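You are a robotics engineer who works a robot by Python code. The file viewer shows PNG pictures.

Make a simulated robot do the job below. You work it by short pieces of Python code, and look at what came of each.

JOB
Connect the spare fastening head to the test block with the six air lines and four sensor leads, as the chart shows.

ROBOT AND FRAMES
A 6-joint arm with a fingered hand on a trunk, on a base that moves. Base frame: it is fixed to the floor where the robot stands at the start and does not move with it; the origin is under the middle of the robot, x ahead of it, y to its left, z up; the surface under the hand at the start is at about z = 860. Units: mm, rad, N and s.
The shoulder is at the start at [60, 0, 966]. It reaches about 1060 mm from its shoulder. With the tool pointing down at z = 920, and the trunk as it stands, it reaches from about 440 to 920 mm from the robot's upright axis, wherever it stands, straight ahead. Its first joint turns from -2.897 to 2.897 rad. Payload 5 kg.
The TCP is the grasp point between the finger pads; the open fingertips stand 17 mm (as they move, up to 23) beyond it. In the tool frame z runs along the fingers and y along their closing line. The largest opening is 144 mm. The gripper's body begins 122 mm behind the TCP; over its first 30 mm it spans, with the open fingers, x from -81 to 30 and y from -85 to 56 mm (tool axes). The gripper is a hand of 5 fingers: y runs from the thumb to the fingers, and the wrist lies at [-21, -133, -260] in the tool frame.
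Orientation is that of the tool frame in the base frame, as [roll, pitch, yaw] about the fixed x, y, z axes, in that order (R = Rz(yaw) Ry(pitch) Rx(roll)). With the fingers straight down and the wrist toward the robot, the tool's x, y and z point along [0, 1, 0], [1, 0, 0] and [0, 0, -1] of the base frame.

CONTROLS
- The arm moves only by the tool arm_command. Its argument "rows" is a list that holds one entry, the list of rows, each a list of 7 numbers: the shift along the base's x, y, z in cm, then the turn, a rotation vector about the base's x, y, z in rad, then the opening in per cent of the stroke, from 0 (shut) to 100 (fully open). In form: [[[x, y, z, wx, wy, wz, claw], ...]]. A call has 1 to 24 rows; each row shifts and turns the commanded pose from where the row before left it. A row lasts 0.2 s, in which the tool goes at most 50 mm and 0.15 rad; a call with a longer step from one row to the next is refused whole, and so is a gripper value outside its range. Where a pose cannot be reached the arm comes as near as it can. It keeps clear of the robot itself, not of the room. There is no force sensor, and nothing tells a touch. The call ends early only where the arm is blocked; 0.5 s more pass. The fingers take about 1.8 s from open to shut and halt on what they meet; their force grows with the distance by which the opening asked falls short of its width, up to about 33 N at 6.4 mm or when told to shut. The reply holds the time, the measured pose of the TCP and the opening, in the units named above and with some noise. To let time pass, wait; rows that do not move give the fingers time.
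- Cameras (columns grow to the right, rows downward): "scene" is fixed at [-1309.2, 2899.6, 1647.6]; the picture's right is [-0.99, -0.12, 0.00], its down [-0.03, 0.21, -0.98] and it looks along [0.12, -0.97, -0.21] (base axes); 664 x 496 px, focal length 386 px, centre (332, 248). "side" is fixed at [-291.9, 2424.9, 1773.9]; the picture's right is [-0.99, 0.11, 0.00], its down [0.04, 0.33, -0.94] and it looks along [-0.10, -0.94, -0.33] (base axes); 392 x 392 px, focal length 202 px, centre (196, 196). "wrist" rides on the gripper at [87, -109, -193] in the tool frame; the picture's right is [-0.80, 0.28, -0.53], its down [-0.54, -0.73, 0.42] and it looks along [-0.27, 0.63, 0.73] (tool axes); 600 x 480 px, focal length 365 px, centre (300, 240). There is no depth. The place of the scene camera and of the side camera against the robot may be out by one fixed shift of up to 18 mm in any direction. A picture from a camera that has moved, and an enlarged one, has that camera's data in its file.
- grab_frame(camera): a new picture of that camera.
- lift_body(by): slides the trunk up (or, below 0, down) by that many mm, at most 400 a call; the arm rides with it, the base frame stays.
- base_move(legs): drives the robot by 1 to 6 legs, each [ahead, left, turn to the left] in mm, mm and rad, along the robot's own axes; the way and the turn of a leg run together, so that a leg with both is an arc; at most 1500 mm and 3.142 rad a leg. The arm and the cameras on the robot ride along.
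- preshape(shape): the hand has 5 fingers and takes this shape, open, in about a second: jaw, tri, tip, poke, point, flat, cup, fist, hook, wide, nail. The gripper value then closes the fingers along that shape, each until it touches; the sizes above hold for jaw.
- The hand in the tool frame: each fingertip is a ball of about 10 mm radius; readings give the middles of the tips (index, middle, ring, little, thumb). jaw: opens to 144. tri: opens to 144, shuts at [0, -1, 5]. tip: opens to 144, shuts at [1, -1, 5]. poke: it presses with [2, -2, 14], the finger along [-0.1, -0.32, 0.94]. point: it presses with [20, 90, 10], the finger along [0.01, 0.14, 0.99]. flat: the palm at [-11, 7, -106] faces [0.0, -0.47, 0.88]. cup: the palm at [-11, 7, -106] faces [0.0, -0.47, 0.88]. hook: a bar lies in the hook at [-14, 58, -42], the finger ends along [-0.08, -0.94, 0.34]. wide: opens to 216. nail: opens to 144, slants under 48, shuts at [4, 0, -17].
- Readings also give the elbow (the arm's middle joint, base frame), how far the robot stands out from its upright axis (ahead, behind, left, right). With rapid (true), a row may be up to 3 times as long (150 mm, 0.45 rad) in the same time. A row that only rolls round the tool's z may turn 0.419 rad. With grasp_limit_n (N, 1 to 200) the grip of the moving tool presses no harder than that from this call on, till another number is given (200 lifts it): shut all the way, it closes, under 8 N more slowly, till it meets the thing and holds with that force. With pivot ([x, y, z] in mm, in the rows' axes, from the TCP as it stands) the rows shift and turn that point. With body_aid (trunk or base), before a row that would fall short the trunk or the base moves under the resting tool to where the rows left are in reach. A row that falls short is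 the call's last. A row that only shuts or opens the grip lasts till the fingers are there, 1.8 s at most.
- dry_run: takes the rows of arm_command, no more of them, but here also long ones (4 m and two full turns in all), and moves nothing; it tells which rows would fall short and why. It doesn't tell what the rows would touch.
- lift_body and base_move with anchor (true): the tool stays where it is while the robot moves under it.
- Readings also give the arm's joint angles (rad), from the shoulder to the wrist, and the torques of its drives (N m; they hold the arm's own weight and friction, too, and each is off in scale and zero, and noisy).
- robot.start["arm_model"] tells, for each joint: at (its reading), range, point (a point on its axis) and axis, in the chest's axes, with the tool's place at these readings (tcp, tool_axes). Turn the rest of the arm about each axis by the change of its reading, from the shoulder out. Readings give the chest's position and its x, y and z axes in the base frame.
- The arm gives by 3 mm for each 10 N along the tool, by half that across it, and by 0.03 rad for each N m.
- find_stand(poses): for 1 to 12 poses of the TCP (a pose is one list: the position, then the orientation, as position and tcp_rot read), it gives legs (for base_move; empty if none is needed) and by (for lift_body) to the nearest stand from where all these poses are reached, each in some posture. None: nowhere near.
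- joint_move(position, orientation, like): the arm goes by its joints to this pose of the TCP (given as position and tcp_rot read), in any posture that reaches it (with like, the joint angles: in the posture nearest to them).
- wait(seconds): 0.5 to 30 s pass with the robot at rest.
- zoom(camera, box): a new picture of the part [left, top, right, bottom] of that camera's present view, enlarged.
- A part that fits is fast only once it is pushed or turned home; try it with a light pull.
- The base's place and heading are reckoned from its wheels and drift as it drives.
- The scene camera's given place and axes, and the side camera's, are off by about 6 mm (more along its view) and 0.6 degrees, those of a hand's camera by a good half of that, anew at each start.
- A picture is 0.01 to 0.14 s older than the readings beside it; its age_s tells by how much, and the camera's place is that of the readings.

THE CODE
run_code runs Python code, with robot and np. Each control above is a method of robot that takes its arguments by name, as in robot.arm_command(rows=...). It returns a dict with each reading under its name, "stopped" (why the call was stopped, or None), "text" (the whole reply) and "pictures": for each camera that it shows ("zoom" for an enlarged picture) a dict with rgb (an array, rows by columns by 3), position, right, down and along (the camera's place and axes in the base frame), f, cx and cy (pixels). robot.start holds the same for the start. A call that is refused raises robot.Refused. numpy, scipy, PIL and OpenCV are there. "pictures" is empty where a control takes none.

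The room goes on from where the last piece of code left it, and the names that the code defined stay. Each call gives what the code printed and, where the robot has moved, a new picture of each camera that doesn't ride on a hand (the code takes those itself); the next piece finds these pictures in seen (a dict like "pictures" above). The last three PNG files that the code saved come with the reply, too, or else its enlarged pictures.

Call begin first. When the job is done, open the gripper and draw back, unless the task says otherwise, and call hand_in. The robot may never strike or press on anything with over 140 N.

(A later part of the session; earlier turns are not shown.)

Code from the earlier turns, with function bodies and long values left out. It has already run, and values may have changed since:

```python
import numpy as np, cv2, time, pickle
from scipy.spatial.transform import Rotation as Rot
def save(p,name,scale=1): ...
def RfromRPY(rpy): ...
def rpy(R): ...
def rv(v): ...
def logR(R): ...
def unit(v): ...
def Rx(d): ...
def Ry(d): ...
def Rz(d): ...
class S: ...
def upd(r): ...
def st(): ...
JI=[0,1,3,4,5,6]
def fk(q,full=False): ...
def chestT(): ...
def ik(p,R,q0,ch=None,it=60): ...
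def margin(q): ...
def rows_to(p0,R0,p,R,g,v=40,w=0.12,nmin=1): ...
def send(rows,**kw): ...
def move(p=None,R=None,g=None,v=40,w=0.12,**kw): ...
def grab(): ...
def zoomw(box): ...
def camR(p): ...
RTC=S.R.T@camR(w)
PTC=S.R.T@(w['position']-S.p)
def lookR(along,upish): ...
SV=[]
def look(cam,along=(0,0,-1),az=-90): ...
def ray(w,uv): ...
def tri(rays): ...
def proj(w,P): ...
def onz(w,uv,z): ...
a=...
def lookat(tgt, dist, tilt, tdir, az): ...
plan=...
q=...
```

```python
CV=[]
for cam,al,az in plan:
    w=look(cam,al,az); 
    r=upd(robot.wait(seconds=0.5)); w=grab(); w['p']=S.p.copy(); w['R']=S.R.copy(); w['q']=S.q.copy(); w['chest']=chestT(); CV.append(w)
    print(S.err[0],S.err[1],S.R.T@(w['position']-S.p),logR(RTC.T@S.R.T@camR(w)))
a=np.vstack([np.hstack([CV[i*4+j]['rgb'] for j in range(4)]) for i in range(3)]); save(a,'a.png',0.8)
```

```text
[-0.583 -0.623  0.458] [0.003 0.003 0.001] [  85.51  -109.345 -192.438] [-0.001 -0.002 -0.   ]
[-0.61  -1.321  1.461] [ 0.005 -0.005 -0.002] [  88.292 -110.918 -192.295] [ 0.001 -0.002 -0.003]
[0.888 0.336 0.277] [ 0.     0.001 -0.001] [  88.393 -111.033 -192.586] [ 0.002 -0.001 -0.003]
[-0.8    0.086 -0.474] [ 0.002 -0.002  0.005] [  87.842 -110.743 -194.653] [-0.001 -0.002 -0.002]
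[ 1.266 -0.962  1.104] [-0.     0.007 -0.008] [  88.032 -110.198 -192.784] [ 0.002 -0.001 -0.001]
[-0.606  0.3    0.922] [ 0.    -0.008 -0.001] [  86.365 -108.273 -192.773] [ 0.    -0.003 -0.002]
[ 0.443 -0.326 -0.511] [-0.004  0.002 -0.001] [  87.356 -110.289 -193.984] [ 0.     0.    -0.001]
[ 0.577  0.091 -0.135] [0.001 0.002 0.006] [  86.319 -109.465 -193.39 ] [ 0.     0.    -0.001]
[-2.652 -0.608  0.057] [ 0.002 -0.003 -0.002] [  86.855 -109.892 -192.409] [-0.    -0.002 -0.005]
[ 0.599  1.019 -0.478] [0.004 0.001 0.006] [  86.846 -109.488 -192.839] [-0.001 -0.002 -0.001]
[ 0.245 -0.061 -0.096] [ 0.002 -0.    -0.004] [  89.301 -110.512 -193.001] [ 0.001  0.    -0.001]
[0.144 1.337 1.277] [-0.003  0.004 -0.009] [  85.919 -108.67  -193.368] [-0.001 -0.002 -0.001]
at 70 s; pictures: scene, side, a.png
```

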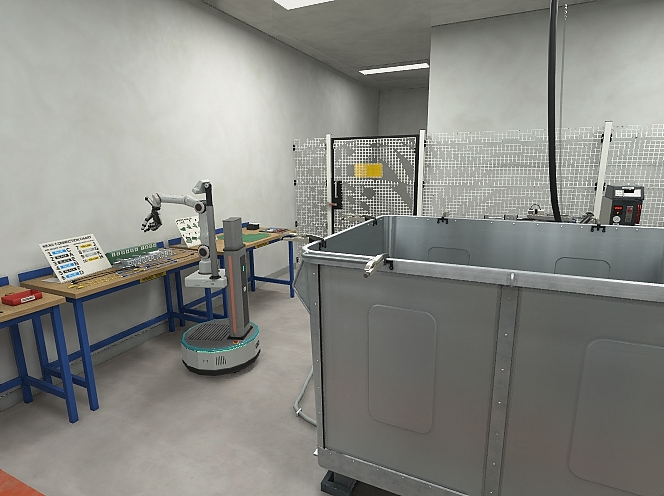

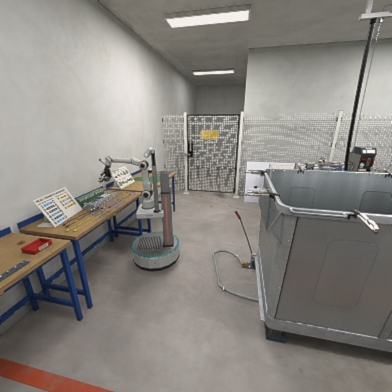

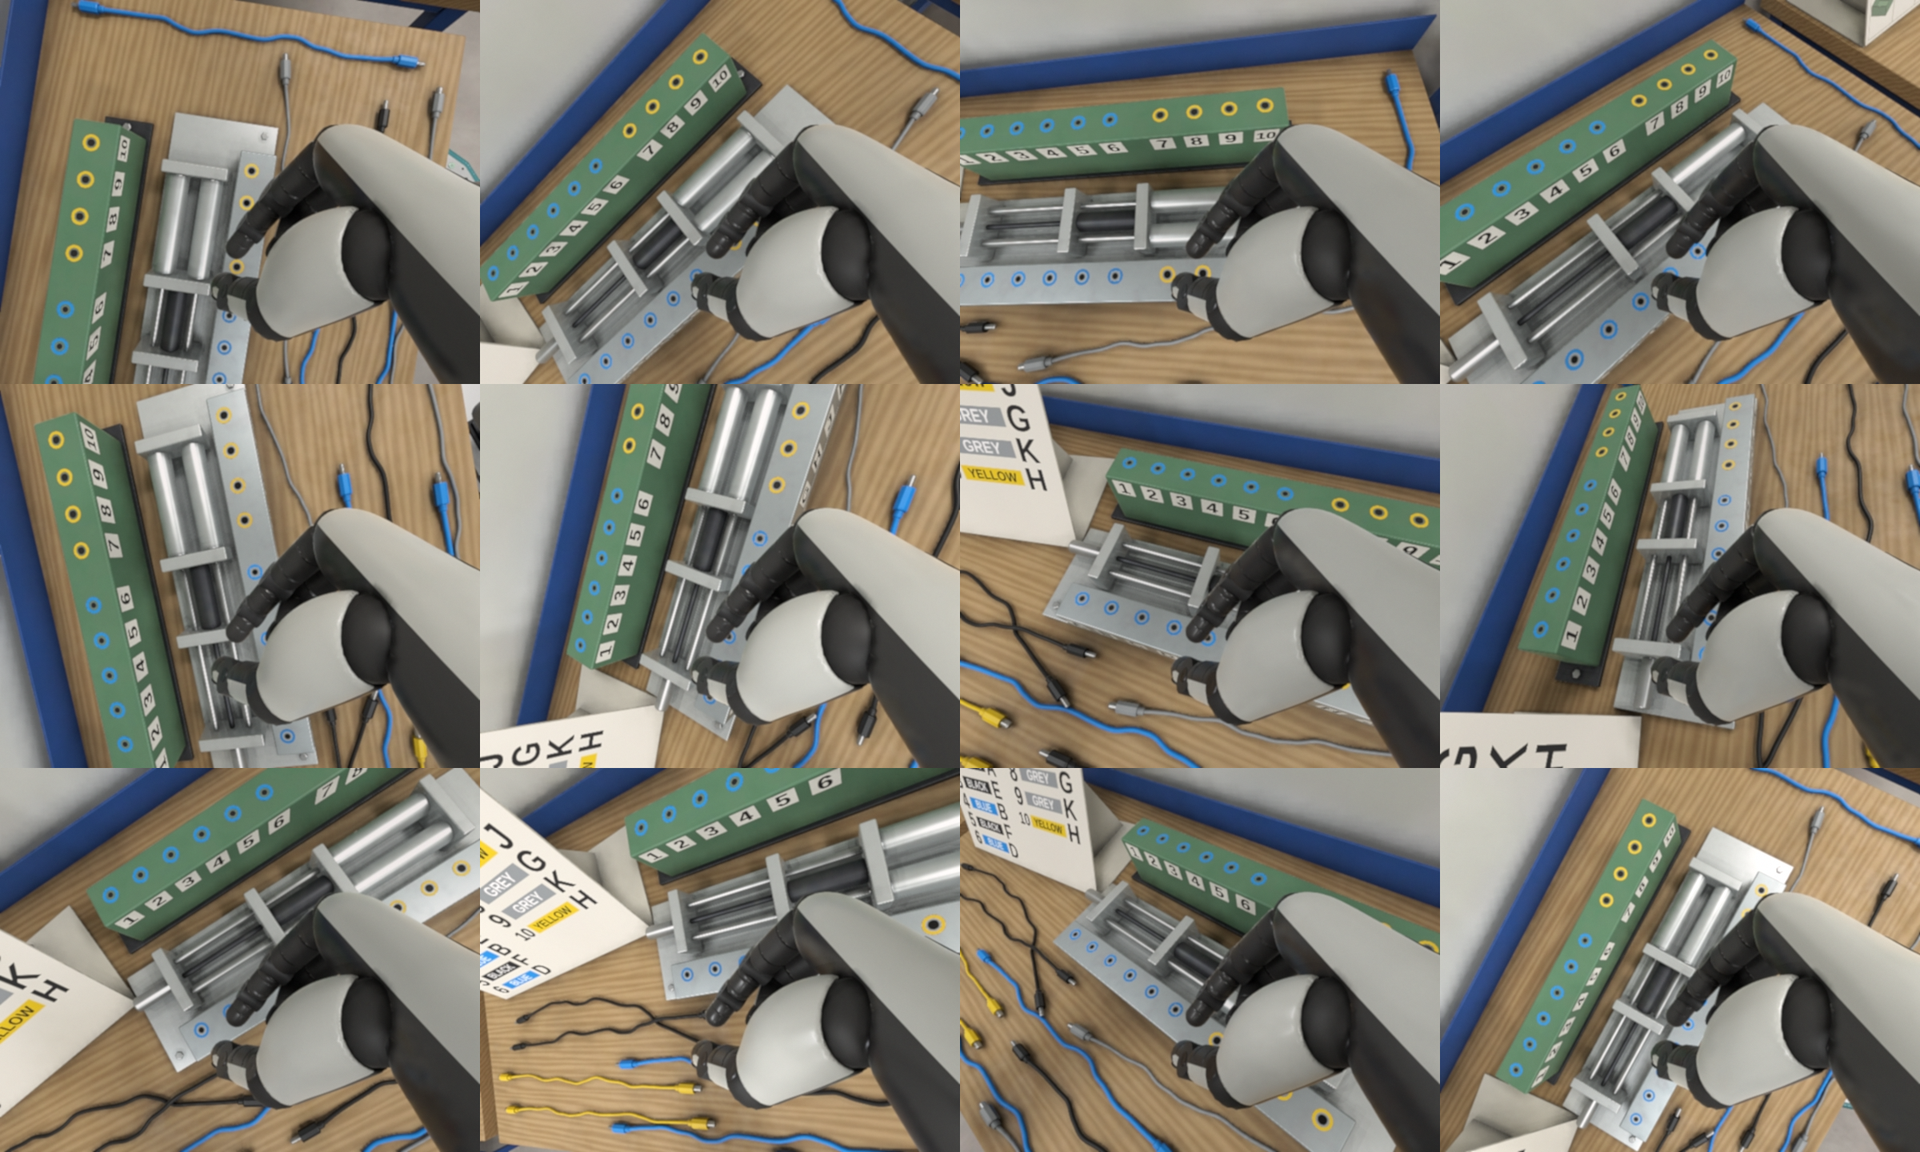

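```python
from scipy.optimize import least_squares
from scipy import ndimage as ndi
offs=np.array([0,1,2,3,4,5,6.5,7.5,8.5,9.5])*42
dirn=unit([539.3-662.3,-224-155,0])
HN='ABCDEFGHJK'; BN=[str(i) for i in range(1,11)]
SOCK={}
for n,o in zip(HN,offs): SOCK[n]=np.array([662.3,155,910.5])+dirn*o
for n,o in zip(BN,offs): SOCK[n]=np.array([713.2,-282.8,960])+dirn*(o-offs[-1])
def rect(w,c,ex,ey,half,res):
    n=int(round(half/res)); g=np.arange(-n,n+1)*res
    X,Y=np.meshgrid(g,g); P=np.array(c)+X[...,None]*np.array(ex)+Y[...,None]*np.array(ey)
    uv=proj(w,P.reshape(-1,3)).reshape(len(g),len(g),2).astype(np.float32)
    return cv2.remap(w['rgb'].astype(np.uint8),uv[...,0]-0.5,uv[...,1]-0.5,cv2.INTER_CUBIC),g
def ringfind(w,name,half=24,res=0.4,c=None):
    c=SOCK[name] if c is None else c
    im,g=rect(w,c,[1,0,0],[0,1,0],half,res); f=im.astype(np.float32)
    yellow=name in 'GHJK' or name in('7','8','9','10')
    sc=(f[...,0]-f[...,2]) if yellow else (f[...,2]-f[...,0])
    k=np.arange(-30,31)*res; rr=np.hypot(*np.meshgrid(k,k))
    T=np.exp(-((rr-(7.8 if yellow else 7.6))/2.0)**2).astype(np.float32)
    m=cv2.matchTemplate(sc,T,cv2.TM_CCOEFF_NORMED); iy,ix=np.unravel_index(m.argmax(),m.shape); q=m.max()
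    if min(iy,ix)<1 or max(iy,ix)>m.shape[0]-2: return None,0,im
    dx=0.5*(m[iy,ix-1]-m[iy,ix+1])/(m[iy,ix-1]-2*m[iy,ix]+m[iy,ix+1]); dy=0.5*(m[iy-1,ix]-m[iy+1,ix])/(m[iy-1,ix]-2*m[iy,ix]+m[iy+1,ix])
    P=c+np.array([g[0]+(ix+30+dx)*res,g[0]+(iy+30+dy)*res,0])
    return proj(w,P)[0],q,im
tiles=[]
for i,w in enumerate(SV+CV):
    row=[]; s=''
    for n in SOCK:
        uv,q,im=ringfind(w,n); row.append(cv2.resize(im,(90,90))); s+=' %.2f'%q
    tiles.append(np.hstack(row)); print(s)
save(np.vstack(tiles),'a.png')
for k in range(4):
    robot.wait(seconds=0.5); w=grab(); print(w['position'],w['along'])
```

```text
0.97 0.97 0.97 0.97 0.97 0.97 0.96 0.00 0.00 0.00 0.97 0.97 0.96 0.00 0.00 0.00 0.00 0.00 0.00 0.00
 0.00 0.00 0.00 0.00 0.00 0.00 0.00 0.00 0.00 0.00 0.00 0.00 0.00 0.00 0.00 0.00 0.00 0.00 0.00 0.00
 0.97 0.97 0.98 0.97 0.97 0.97 0.97 0.97 0.96 0.96 0.00 0.50 0.97 0.97 0.97 0.97 0.97 0.97 0.97 0.98
 0.00 0.00 0.00 0.00 0.00 0.00 0.62 0.97 0.97 0.62 0.00 0.00 0.00 0.00 0.00 0.00 0.98 0.97 0.98 0.98
 0.00 0.00 0.00 0.79 0.99 0.66 0.98 0.32 0.98 0.98 0.00 0.00 0.00 0.61 0.98 0.98 0.99 0.98 0.98 0.99
 0.66 0.97 0.98 0.98 0.98 0.59 0.52 0.28 0.00 0.10 0.93 0.94 0.94 0.94 0.95 0.95 0.96 0.96 0.97 0.97
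 0.47 0.98 0.98 0.98 0.99 0.98 0.99 0.74 0.00 0.00 0.45 0.95 0.95 0.96 0.96 0.96 0.97 0.97 0.97 0.97
 0.36 0.99 0.99 0.99 0.56 0.97 0.00 0.00 0.09 0.00 0.00 0.98 0.98 0.97 0.97 0.97 0.95 0.94 0.94 0.92
 0.98 0.18 0.17 0.48 0.17 0.98 0.99 0.99 0.99 0.99 0.00 0.97 0.97 0.97 0.97 0.97 0.98 0.98 0.98 0.98
 0.53 0.30 0.64 0.23 0.46 0.97 0.98 0.99 0.99 0.25 0.92 0.93 0.93 0.94 0.95 0.94 0.95 0.96 0.37 0.00
 0.98 0.98 0.99 0.99 0.66 0.00 0.29 0.38 0.00 0.19 0.94 0.94 0.95 0.96 0.96 0.97 0.97 0.97 0.98 0.24
 0.42 0.55 0.00 0.77 0.97 0.96 0.92 0.90 0.89 0.87 0.97 0.96 0.95 0.94 0.93 0.92 0.88 0.86 0.83 0.80
 0.99 0.48 0.29 0.27 0.00 0.00 0.74 0.99 0.99 0.23 0.97 0.98 0.97 0.98 0.98 0.98 0.24 0.00 0.00 0.00
 0.97 0.98 0.40 0.00 0.25 0.22 0.99 0.23 0.00 0.00 0.95 0.97 0.97 0.98 0.45 0.00 0.00 0.00 0.00 0.00
 0.93 0.94 0.96 0.97 0.98 0.98 0.69 0.17 0.52 0.99 0.00 0.91 0.92 0.94 0.95 0.96 0.27 0.29 0.43 0.58
 0.96 0.97 0.37 0.00 0.72 0.33 0.47 0.35 0.53 0.96 0.95 0.96 0.96 0.96 0.96 0.96 0.96 0.96 0.96 0.96
[ 599.3  -98.4 1358.1] [ 0.084  0.001 -0.996]
[ 599.3  -98.4 1358.1] [ 0.084  0.001 -0.996]
[ 599.3  -98.4 1358.1] [ 0.084  0.001 -0.996]
[ 599.3  -98.4 1358.1] [ 0.084  0.001 -0.996]
at 72 s; pictures: scene, side, a.png
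```

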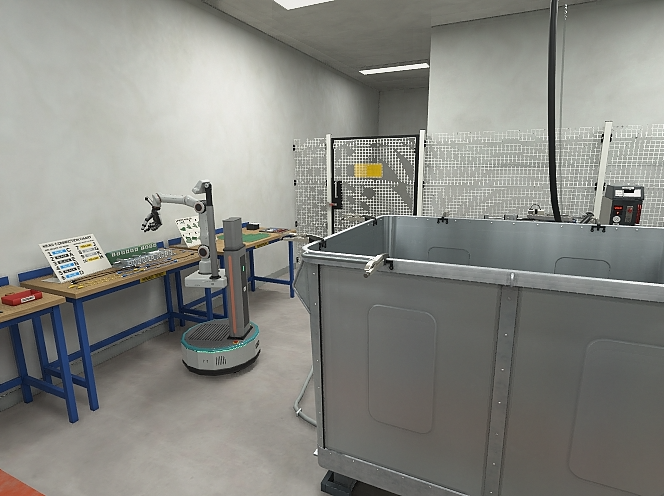

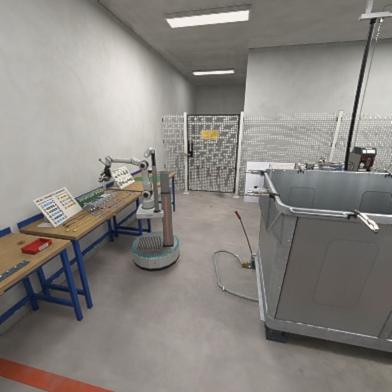

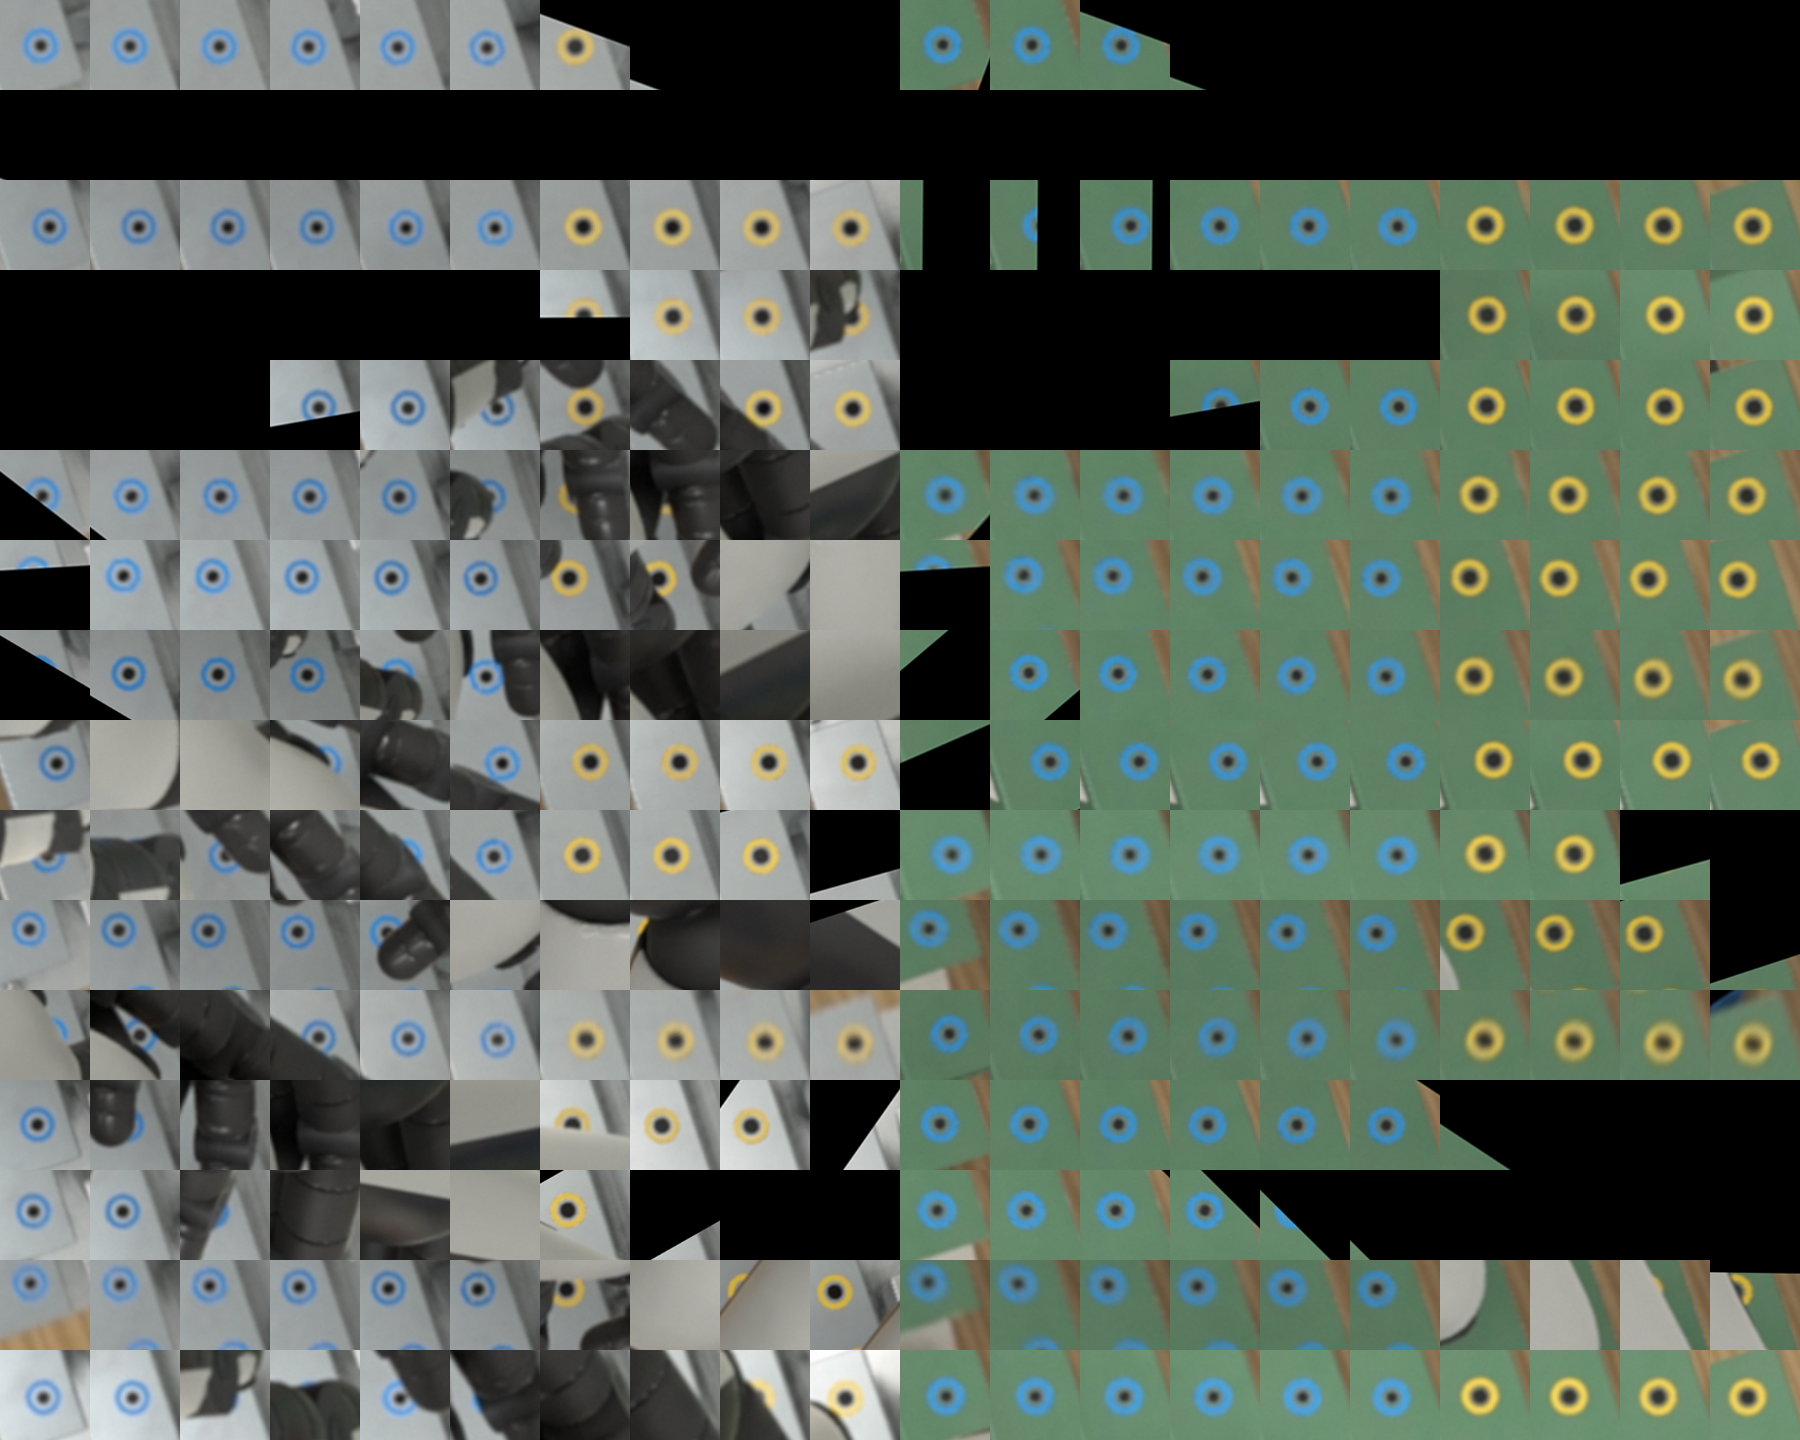

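```python
ALL=SV+CV
obs=[]
for i,w in enumerate(ALL):
    for n in SOCK:
        uv,q,im=ringfind(w,n)
        if q>0.9: obs.append((i,n,uv))
names=list(SOCK)
def corr(w,x):
    Rc=camR(w); u_,_,v_=np.linalg.svd(Rc); Rc=u_@v_
    return w['position']+Rc@x[:3], Rc@rv(x[3:6])
def res(x,usek=1,pv=None):
    out=[]; cams=[corr(w,x) for w in ALL]
    for i,n,uv in obs:
        P=x[10+3*names.index(n):13+3*names.index(n)]; o,R=cams[i]; c=(P-o)@R; m=c[:2]/c[2]
        m=m*(1+usek*x[7]*(m@m)); out.append(m*364.9*(1+usek*x[6])+[300+usek*x[8],240+usek*x[9]]-uv)
    return np.r_[np.ravel(out),x[6:10]*1e-3]
x0=np.r_[np.zeros(10),np.ravel([SOCK[n] for n in names])]
for usek in (0,1):
    s=least_squares(res,x0,args=(usek,),loss='soft_l1',f_scale=0.3,x_scale='jac'); r_=res(s.x,usek)[:-4].reshape(-1,2)
    print(usek,'rms',np.sqrt((r_**2).mean()),'x',np.round(s.x[:10],4).tolist())
    for i in range(len(ALL)):
        k=[j for j,o in enumerate(obs) if o[0]==i]
        if k: print('  ',i,len(k),r_[k].mean(0),r_[k].std(0))
    print(s.x[10:].reshape(-1,3))
    if usek==0: X0=s.x.copy()
```

```text
0 rms 0.47650438047348515 x [2.3052, -7.267, 0.0796, 0.0026, -0.0036, -0.0032, 0.0, 0.0, -0.0, -0.0]
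   0 10 [-0.068 -0.391] [0.082 0.161]
   2 18 [ 0.436 -0.182] [0.12  0.127]
   3 6 [-0.306  0.92 ] [0.113 0.63 ]
   4 10 [-0.959 -0.326] [0.413 0.32 ]
   5 14 [0.626 0.139] [0.176 0.078]
   6 15 [0.086 0.494] [0.103 0.065]
   7 13 [ 0.05  -0.335] [0.355 0.141]
   8 15 [0.47  0.473] [0.105 0.285]
   9 12 [-0.277  0.46 ] [0.092 0.215]
   10 13 [-0.919 -0.168] [0.131 0.202]
   11 10 [-0.227  0.099] [0.151 0.124]
   12 9 [ 0.515 -0.286] [0.189 0.103]
   13 7 [0.125 0.046] [0.139 0.161]
   14 12 [-0.127  0.086] [0.222 0.125]
   15 13 [-0.752 -0.278] [0.168 0.093]
[[ 662.367  147.653  910.769]
 [ 649.062  107.799  911.113]
 [ 635.915   68.     911.027]
 [ 622.672   28.186  911.092]
 [ 609.503  -11.662  911.328]
 [ 596.13   -51.606  911.28 ]
 [ 575.919 -111.99   911.283]
 [ 562.68  -152.242  910.638]
 [ 549.402 -191.874  910.36 ]
 [ 536.218 -230.365  914.327]
 [ 837.112   89.123  961.455]
 [ 824.155   49.373  961.305]
 [ 810.986    9.583  961.308]
 [ 797.681  -30.24   961.389]
 [ 784.326  -70.059  961.454]
 [ 771.027 -109.801  961.551]
 [ 750.331 -170.431  962.21 ]
 [ 737.044 -210.031  962.322]
 [ 723.709 -249.517  962.667]
 [ 710.983 -289.362  961.995]]
1 rms 0.48048992779801597 x [2.4262, -7.0312, 2.2496, 0.0018, -0.0014, -0.0032, -0.0061, -0.0023, 1.0198, 0.5801]
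   0 10 [ 0.001 -0.328] [0.076 0.132]
   2 18 [ 0.503 -0.166] [0.161 0.1  ]
   3 6 [-0.191  0.913] [0.168 0.638]
   4 10 [-1.028 -0.311] [0.531 0.304]
   5 14 [0.657 0.135] [0.224 0.082]
   6 15 [0.063 0.47 ] [0.112 0.067]
   7 13 [-0.014 -0.318] [0.353 0.103]
   8 15 [0.411 0.45 ] [0.192 0.301]
   9 12 [-0.281  0.443] [0.088 0.235]
   10 13 [-0.992 -0.167] [0.189 0.242]
   11 10 [-0.229  0.102] [0.173 0.136]
   12 9 [ 0.455 -0.336] [0.167 0.164]
   13 7 [ 0.097 -0.006] [0.104 0.202]
   14 12 [-0.074  0.083] [0.188 0.094]
   15 13 [-0.639 -0.24 ] [0.109 0.07 ]
[[ 662.353  147.625  911.257]
 [ 649.044  107.813  911.414]
 [ 635.925   68.013  911.262]
 [ 622.701   28.193  911.287]
 [ 609.539  -11.645  911.538]
 [ 596.158  -51.616  911.496]
 [ 575.914 -112.017  911.653]
 [ 562.677 -152.147  911.127]
 [ 549.402 -191.873  910.899]
 [ 536.219 -230.555  914.083]
 [ 837.044   89.132  961.625]
 [ 824.056   49.353  961.464]
 [ 810.92     9.58   961.421]
 [ 797.629  -30.234  961.482]
 [ 784.318  -70.068  961.537]
 [ 771.038 -109.814  961.627]
 [ 750.462 -170.423  962.224]
 [ 737.122 -209.998  962.382]
 [ 723.814 -249.491  962.643]
 [ 710.962 -289.29   962.168]]
at 72 s; pictures: none, as the robot has not moved
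```

```python
def model(y):
    # y: Ax,Ay,Az, th, 1x,1y,1z, th2, pitch, gap
    o=np.array([0,1,2,3,4,5,5,6,7,8])*y[8]+np.r_[np.zeros(6),np.ones(4)*y[9]]
    d1=np.array([np.sin(y[3]),-np.cos(y[3]),0]); d2=np.array([np.sin(y[7]),-np.cos(y[7]),0])
    return np.vstack([y[:3]+o[:,None]*d1,y[4:7]+o[:,None]*d2])
I=np.array([o[0] for o in obs]); N=np.array([names.index(o[1]) for o in obs]); UV=np.array([o[2] for o in obs])
def res2(x):
    P=model(x[6:16]); pv=x[16:].reshape(-1,6)
    cams=[corr(w,x[:6]+pv[i]) for i,w in enumerate(ALL)]
    O=np.array([c[0] for c in cams])[I]; R=np.array([c[1] for c in cams])[I]
    c=np.einsum('ni,nij->nj',P[N]-O,R); e=c[:,:2]/c[:,2:]*364.9+[300,240]-UV
    return np.r_[e.ravel()/0.15,(pv/np.array([.4,.4,.4,.001,.001,.001])).ravel()]
x0=np.r_[X0[:6],662.4,147.7,911,-0.32,837,89,961.4,-0.32,42,63,np.zeros(6*len(ALL))]
s=least_squares(res2,x0,loss='soft_l1',x_scale='jac'); print(np.round(s.x[:16],4).tolist(), np.sqrt(np.mean(res2(s.x)[:2*len(obs)]**2))*.15)
cov=np.linalg.inv(s.jac.T@s.jac); print(np.round(np.sqrt(np.diag(cov))[:16],4).tolist())
print(s.x[16:].reshape(-1,6)*[1,1,1,1000,1000,1000])
XC=s.x[:6].copy(); YM=s.x[6:16].copy()
for n,P in zip(names,model(YM)): SOCK[n]=P
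PTCn=np.mean([w['R'].T@(w['position']-w['p']) for w in CV],0); RTCn=Rot.from_matrix([w['R'].T@camR(w) for w in CV]).mean().as_matrix()
print(PTCn,RTCn)
```

```text
[1.5461, -7.2335, -0.5877, 0.0026, -0.0016, -0.0024, 662.2525, 147.4045, 911.5549, -0.3222, 837.3765, 88.9288, 961.5943, -0.322, 41.9265, 63.8999] 0.028084948315053468
[0.2881, 0.3258, 0.7186, 0.0005, 0.0006, 0.001, 0.3309, 0.3604, 0.6781, 0.001, 0.3965, 0.3999, 0.674, 0.001, 0.0523, 0.0896]
[[-0.002 -0.119 -0.14   0.343 -0.25   0.358]
 [-0.     0.    -0.     0.    -0.     0.   ]
 [ 0.299 -0.163 -0.244  0.152  0.886 -0.562]
 [-0.113  0.583  0.198 -0.294 -0.003 -0.5  ]
 [-0.11  -0.496 -1.246  0.877 -0.298 -0.708]
 [ 0.533  0.045  0.25  -0.43   0.456  0.228]
 [ 0.214  0.272 -0.128 -0.993  0.151  0.263]
 [-0.099 -0.007  0.735  0.62   0.358  0.524]
 [ 0.66   0.294 -0.196 -0.372  0.154 -0.313]
 [-0.196  0.239 -0.196 -0.826 -0.086 -0.137]
 [-0.688 -0.236  0.955  0.217 -0.765  0.416]
 [-0.084 -0.119 -0.122 -0.321 -0.368  0.479]
 [ 0.174 -0.216  0.171  0.194  0.712  0.872]
 [ 0.006 -0.019  0.177 -0.132  0.277 -0.272]
 [-0.048  0.285 -0.063  0.352 -0.299 -0.533]
 [-0.429 -0.179 -0.055  0.448 -1.002 -0.069]]
[  87.252 -109.902 -193.043] [[-0.796 -0.543 -0.268]
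 [ 0.284 -0.726  0.627]
 [-0.534  0.423  0.732]]
at 72 s; pictures: none, as the robot has not moved
```

```python
def res3(x): return np.r_[res2(x),(x[14]-42)*200,(x[15]-64)*200]
s=least_squares(res3,s.x,loss='soft_l1',x_scale='jac'); print(np.round(s.x[:16],4).tolist())
XC=s.x[:6].copy(); YM=s.x[6:16].copy()
for n,P in zip(names,model(YM)): SOCK[n]=P
PTCn=np.array([87.1,-109.7,-193.0])
PTC=PTCn+RTCn@XC[:3]; RTC=RTCn@rv(XC[3:]); print(PTC)
def fixcam(w):
    if 'raw' in w: return w
    o,R=corr(w,XC); w=dict(w); w['raw']=(w['position'].copy(),camR(w)); w['position']=o; w['right'],w['down'],w['along']=R.T
    w['tR']=R@RTC.T; w['tp']=o-w['tR']@PTC
    return w
def grab(): return fixcam(robot.grab_frame(camera='wrist')['pictures']['wrist'])
def zoomw(box): return fixcam(robot.zoom(camera='wrist',box=[float(b) for b in box])['pictures']['zoom'])
ALLc=[fixcam(w) for w in ALL]
TH=(YM[3]+YM[7])/2
RB=rv([0,0,TH]); OB=np.array([YM[0],YM[1],0.])
def B2W(b): return OB+RB@np.array(b,float)
def W2B(p): return (np.array(p,float)-OB)@RB
for n in ['A','K','1','10']: print(n,W2B(SOCK[n]))
hm=np.ones((480,600),np.uint8)*255
cv2.fillPoly(hm,[np.array([(258,335),(275,300),(310,235),(385,165),(410,148),(460,150),(600,215),(600,480),(535,480),(480,392),(360,432),(325,425),(262,385)])],0)
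def mosaic(ws,z=866,U=(-300,330),V=(-720,700),res=0.8,mask=hm):
    us=np.arange(U[1],U[0],-res); vs=np.arange(V[1],V[0],-res)
    Vv,Uu=np.meshgrid(vs,us); P=OB+np.stack([Uu,Vv,np.full_like(Uu,z)],-1).reshape(-1,3)@RB.T
    out=np.zeros((len(us),len(vs),3),np.uint8); best=np.full(Uu.shape,-1e9)
    for w in ws:
        uv=proj(w,P).reshape(len(us),len(vs),2).astype(np.float32)-0.5
        im=cv2.remap(w['rgb'].astype(np.uint8),uv[...,0],uv[...,1],cv2.INTER_CUBIC)
        m=cv2.remap(mask,uv[...,0],uv[...,1],cv2.INTER_NEAREST)>0
        d=P-w['position']; m&=((d@w['along'])>0).reshape(m.shape)
        sc=(-d[:,2]/np.linalg.norm(d,axis=1)**2).reshape(m.shape)
        k=m&(sc>best); out[k]=im[k]; best[k]=sc[k]
    for v in range(int(np.ceil(V[0]/100))*100,int(V[1]),100):
        x=int((V[1]-v)/res); cv2.line(out,(x,0),(x,12),(255,0,0),1); cv2.putText(out,str(v),(x+2,24),0,0.5,(255,0,0),1)
        for u in range(int(np.ceil(U[0]/100))*100,int(U[1]),100):
            y=int((U[1]-u)/res); cv2.drawMarker(out,(x,y),(255,0,0),cv2.MARKER_CROSS,8,1)
    for u in range(int(np.ceil(U[0]/100))*100,int(U[1]),100):
        y=int((U[1]-u)/res); cv2.putText(out,str(u),(2,y),0,0.5,(255,0,0),1)
    return out
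save(mosaic(ALLc),'a.png')
print('robot',W2B([0,0,0]))
```

```text
[1.624, -7.264, -1.042, 0.0026, -0.0017, -0.0024, 662.3261, 147.7034, 911.338, -0.3221, 837.7484, 89.1318, 961.471, -0.322, 41.9993, 64.0]
[  90.028 -104.621 -197.703]
A [  0.      0.    911.338]
K [  -0.018 -399.994  911.338]
1 [184.942  -0.032 961.471]
10 [ 184.96  -400.026  961.471]
robot [-581.515 -349.761    0.   ]
at 72 s; pictures: a.png
```

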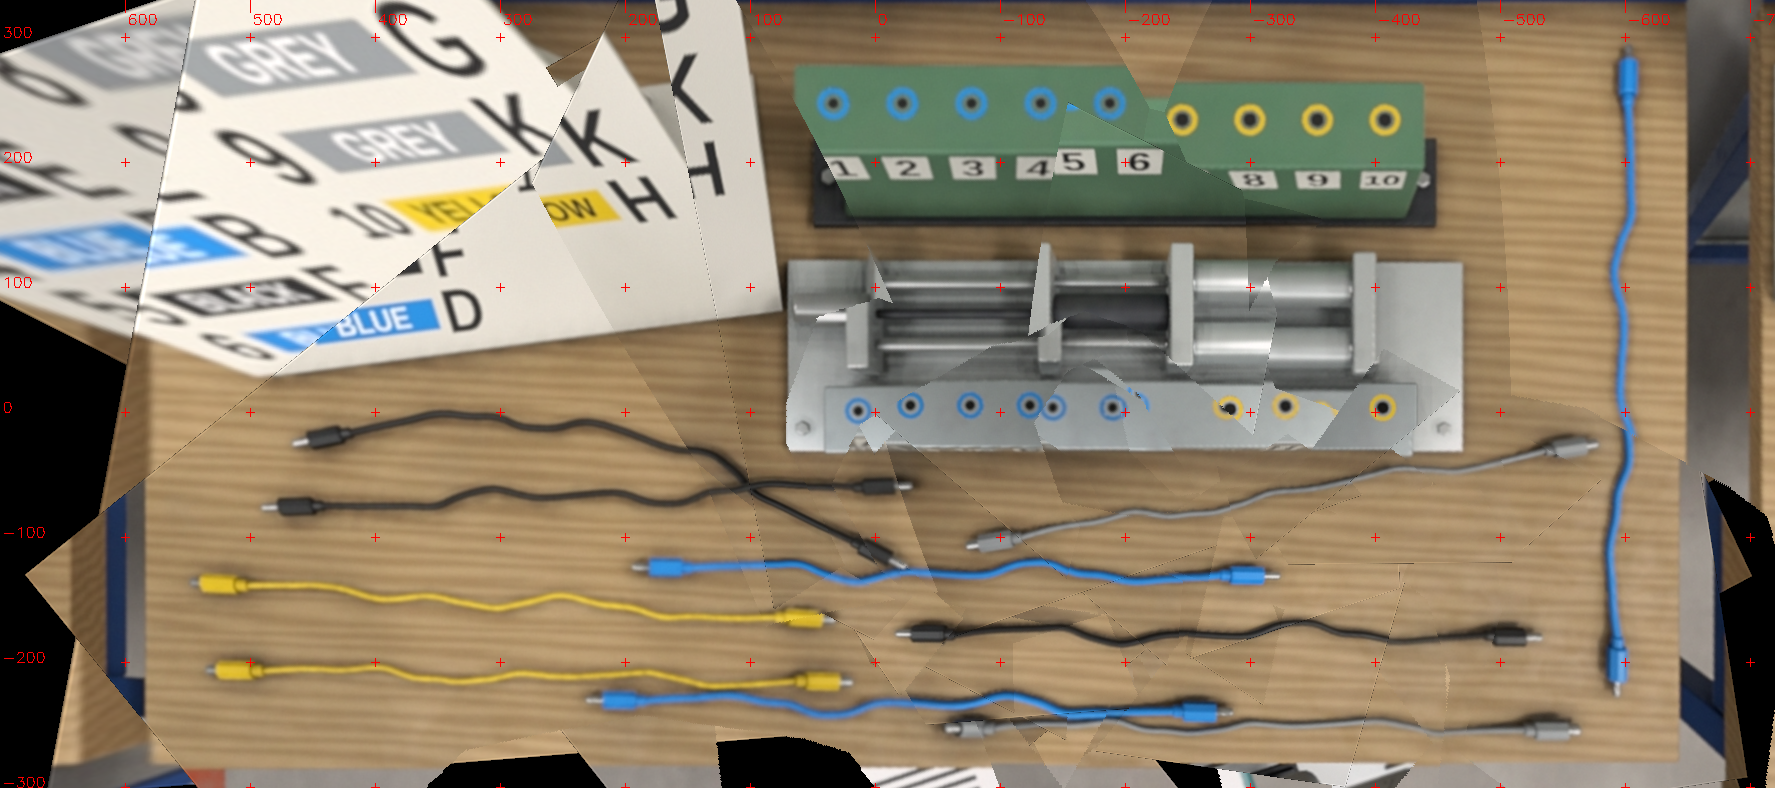

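```python
def look(cam,along=(0,0,-1),az=-90):
    R=lookR(along,Rz(az)@[1,0,0]); p=np.array(cam,float)-R@PTC
    q,e=ik(p,R,S.q)
    assert e<1e-3 and margin(q)>0.03,(q,e)
    move(p,R); upd(robot.wait(seconds=0.5))
    return grab()
def zoomat(P,k=6,w=None):
    w=w or grab(); uv=proj(w,P)[0]; hw,hh=300/k,240/k
    u=np.clip(uv[0],hw,600-hw); v=np.clip(uv[1],hh,480-hh)
    return zoomw([round(u-hw),round(v-hh),round(u-hw)+round(2*hw),round(v-hh)+round(2*hh)])
w=look(B2W([-90,-170,1180]),az=-100); st()
zs=[zoomat(B2W(b),6,w) for b in [(0,-210,911),(0,-274,911),(-130,-300,866),(-103,-95,866)]]
save(np.vstack([np.hstack([zs[0]['rgb'],zs[1]['rgb']]),np.hstack([zs[2]['rgb'],zs[3]['rgb']])]),'a.png',1.3); save(w,'b.png',1.5)
```

```text
t 74.0 p [535.1  66.7 944.6] rpy [-2.43  -0.273 -0.777] w 16.0 q [-0.232 -0.197  0.     2.128 -0.553  1.196  2.339] base [-0.6, 1.4, 0.001] chest [  0.7   1.7 965. ]
at 74 s; pictures: scene, side, a.png, b.png
```

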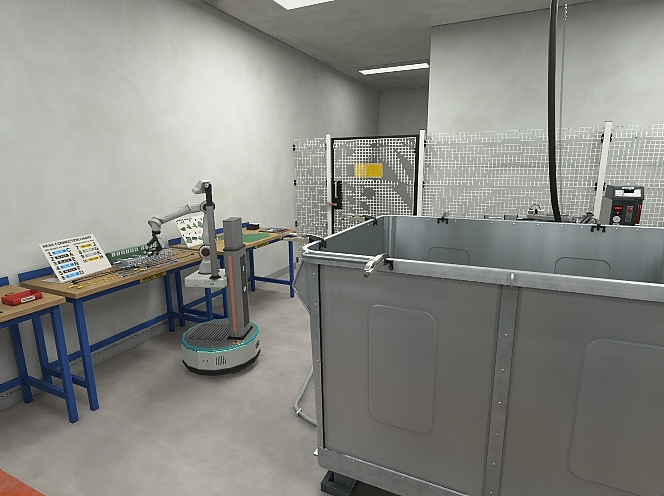

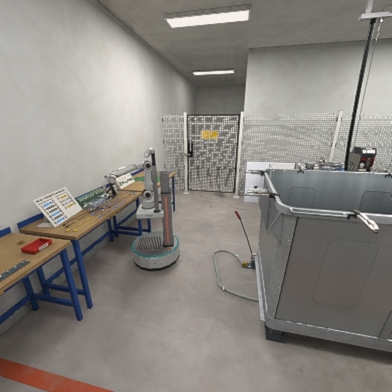

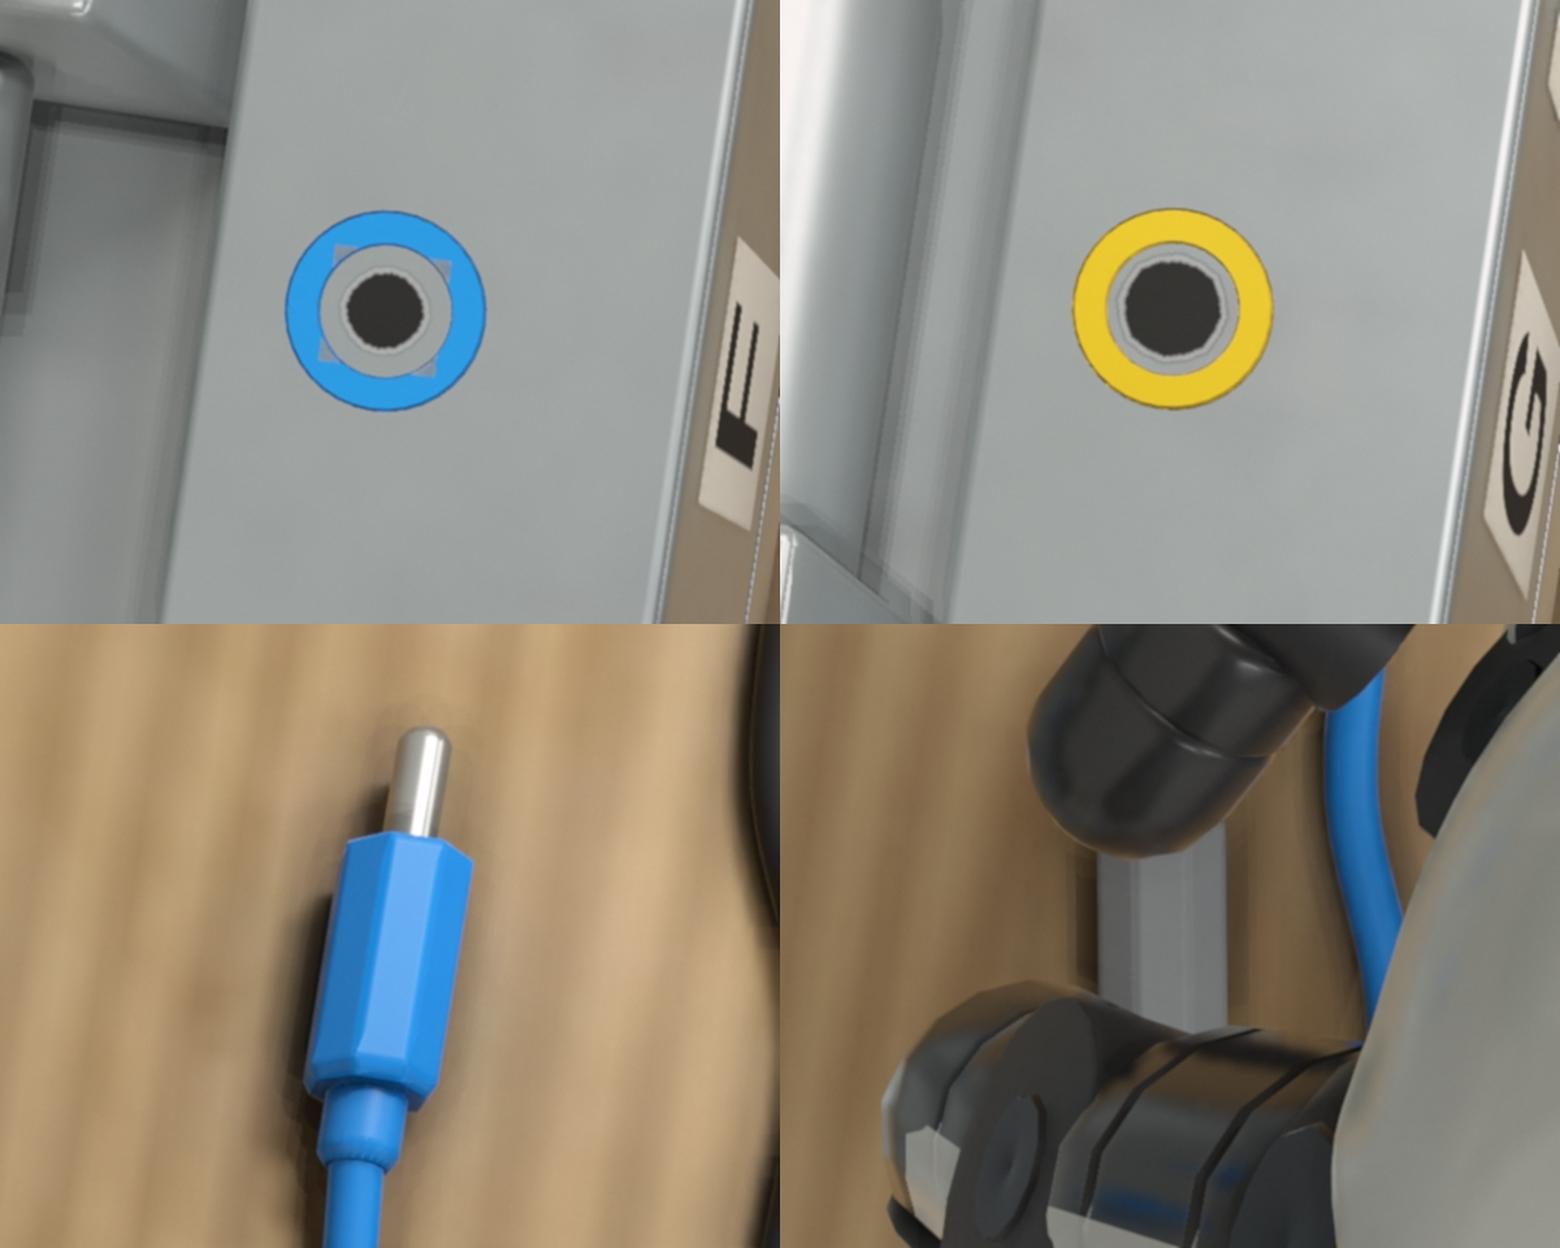

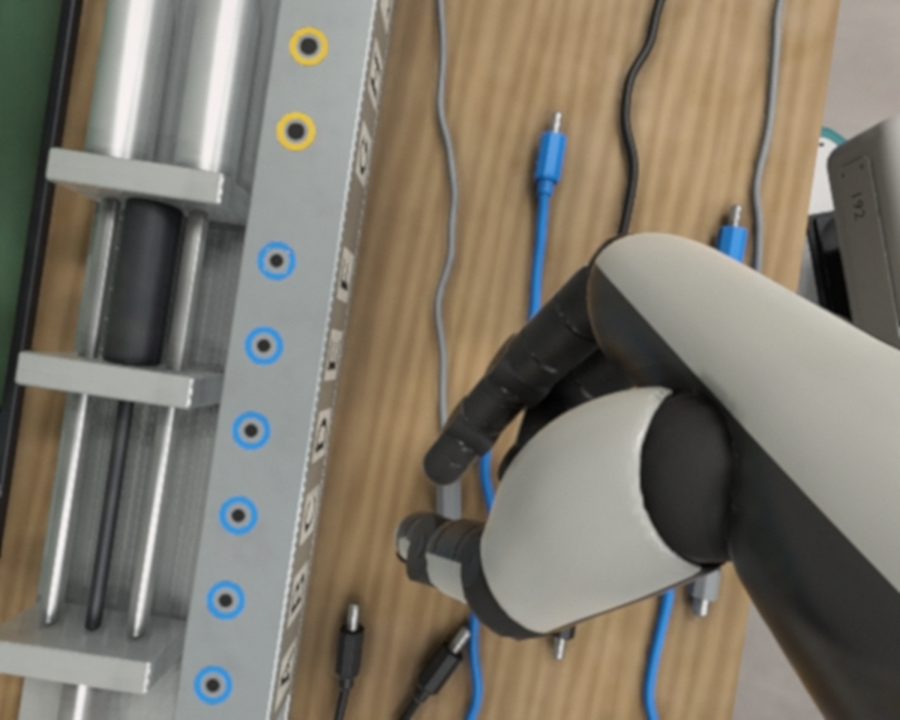

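```python
# chart corners
w0=fixcam(robot.start['pictures']['wrist']) if 'wrist' in robot.start['pictures'] else None
wS=fixcam(dict(position=np.array([417.3,248.3,1288.5]),right=np.array([0.2859,-0.7959,0.5336]),down=np.array([-0.726,-0.5433,-0.4216]),along=np.array([0.6255,-0.2669,-0.7332]),f=364.9,cx=300.,cy=240.))
c0=onz(wS,(487/2,435/2),861); c1=B2W([28,492,861]); e=unit(c1-c0)
o,d=ray(wS,(795/2,100/2)); t=((c0-o)@e)/(d@e); ctop=o+t*d
print('chart',W2B(c0),W2B(ctop))
GAM=52
def hdir(a): # azimuth in bench frame, 0=+U, 90=+V
    return RB@np.array([np.cos(np.radians(a)),np.sin(np.radians(a)),0])
Z=np.array([0,0,1.])
def Rpick(a,g=None):
    g=np.radians(g or GAM); d=hdir(a); s,c=np.sin(g),np.cos(g)
    return np.array([s*d+c*Z,np.cross(d,Z),c*d-s*Z]).T
def Rins(a,g=None):
    g=np.radians(g or GAM); h=hdir(a); s,c=np.sin(g),np.cos(g)
    return np.array([-s*Z+c*h,np.cross(h,Z),-c*Z-s*h]).T
def ikall(p,R,ch=None):
    sols=[]
    c=(ch or chestT()); wr=c[1].T@(np.array(p)+R@[-21,-133,-260]-c[0]); a=-np.arctan2(wr[1],wr[0]-60)
    for q5,q6 in [(-0.6,1.2),(1.2,1.2),(-2,1.5),(2.2,-1.2),(0.6,-1.2),(-2.2,-1.2)]:
        for q7 in (-2,0,2):
            q,e=ik(p,R,[a,0,0,1.7,q5,q6,q7],ch,40)
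            if e<1e-3:
                q=(q+np.pi)%(2*np.pi)-np.pi
                if margin(q)>0 and not any(np.abs(q-s).max()<0.05 for s in sols): sols.append(q)
    return sols
def chat(U,V,z,hd=0.): return (B2W([U,V,z]),rv([0,0,hd]))
for ch,nm in [(chat(-581,-350,966),'now'),(chat(-581,-350,1130),'up')]:
    print(nm)
    for lab,b,R in [('pick+V',(-125,165,875),Rpick(90)),('pick-V',(-58,-5,875),Rpick(-90)),('pick-V',(-130,-300,875),Rpick(-90)),('pick-U',(-180,-100,875),Rpick(180)),('pick+U',(270,-600,875),Rpick(0)),('pick-U',(-200,-595,875),Rpick(180)),
        ('insA',(0,0,930),Rins(215)),('insA',(0,0,930),Rins(250)),('insK',(0,-400,930),Rins(215)),('ins1',(185,0,980),Rins(225)),('ins1',(185,0,980),Rins(250)),('ins10',(185,-400,980),Rins(225))]:
        print(lab,b,[np.round(q[JI],2).tolist() for q in ikall(B2W(b),R,ch)])
```

```text
chart [ 83.694  75.104 861.   ] [ 252.91   97.71 1118.03]
now
pick+V (-125, 165, 875) [[-0.56, 0.13, 2.17, -1.89, 0.18, 2.84], [-0.56, 0.13, 2.17, 1.34, -0.18, -0.21]]
pick-V (-58, -5, 875) []
pick-V (-130, -300, 875) [[-0.06, 0.5, 1.65, -1.12, 2.35, 2.92], [-0.05, 0.5, 1.65, -2.52, -2.35, 1.52]]
pick-U (-180, -100, 875) [[0.14, 0.41, 1.79, 0.18, 1.82, -2.0], [0.14, 0.41, 1.79, -1.82, -1.82, 2.28]]
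pick+U (270, -600, 875) [[0.54, 0.67, 1.38, -1.22, 0.69, 2.16], [0.54, 0.67, 1.38, 2.27, -0.69, -0.63]]
pick-U (-200, -595, 875) [[0.99, 0.69, 1.35, -1.88, -2.62, 2.2]]
insA (0, 0, 930) [[0.07, 0.17, 2.01, 1.03, 1.1, 2.87], [0.07, 0.17, 2.01, -1.51, -1.1, 0.33]]
insA (0, 0, 930) [[0.14, 0.52, 1.52, 0.42, 1.86, 2.48], [0.14, 0.52, 1.52, -1.54, -1.86, 0.52]]
insK (0, -400, 930) [[0.9, 0.35, 1.77, 0.31, 1.94, 2.3], [0.9, 0.35, 1.77, -1.57, -1.94, 0.42]]
ins1 (185, 0, 980) [[0.17, 0.73, 1.04, -1.59, -1.57, 0.81]]
ins1 (185, 0, 980) []
ins10 (185, -400, 980) [[0.74, 1.01, 0.56, 0.06, 2.47, 2.42], [0.74, 1.01, 0.56, -1.16, -2.47, 1.19]]
up
pick+V (-125, 165, 875) [[-0.56, 0.51, 2.2, 0.48, -0.54, 0.87]]
pick-V (-58, -5, 875) []
pick-V (-130, -300, 875) [[-0.05, 0.77, 1.68, -2.77, -1.9, 1.33]]
pick-U (-180, -100, 875) [[0.14, 0.7, 1.81, 0.35, 1.52, -2.1], [0.14, 0.7, 1.81, -1.91, -1.52, 1.93]]
pick+U (270, -600, 875) [[0.54, 0.91, 1.4, -1.62, 0.59, 2.68], [0.54, 0.91, 1.4, 1.82, -0.59, -0.16]]
pick-U (-200, -595, 875) [[0.99, 0.93, 1.37, -0.57, 2.13, -2.8], [0.99, 0.93, 1.37, -2.24, -2.13, 1.81]]
insA (0, 0, 930) [[0.07, 0.48, 2.08, 1.33, 1.06, 2.42], [0.07, 0.48, 2.08, -1.24, -1.06, -0.16]]
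insA (0, 0, 930) [[0.14, 0.75, 1.58, 0.55, 1.65, 2.31], [0.14, 0.75, 1.58, -1.61, -1.65, 0.16]]
insK (0, -400, 930) [[0.9, 0.61, 1.83, 0.46, 1.68, 2.15], [0.9, 0.61, 1.83, -1.67, -1.68, 0.02]]
ins1 (185, 0, 980) [[0.17, 0.89, 1.2, 0.78, 1.41, 2.79], [0.17, 0.89, 1.2, -1.56, -1.41, 0.45]]
ins1 (185, 0, 980) []
ins10 (185, -400, 980) [[0.74, 1.09, 0.82, 0.21, 2.14, 2.34], [0.74, 1.09, 0.82, -1.46, -2.14, 0.68]]
at 74 s; pictures: none, as the robot has not moved
```

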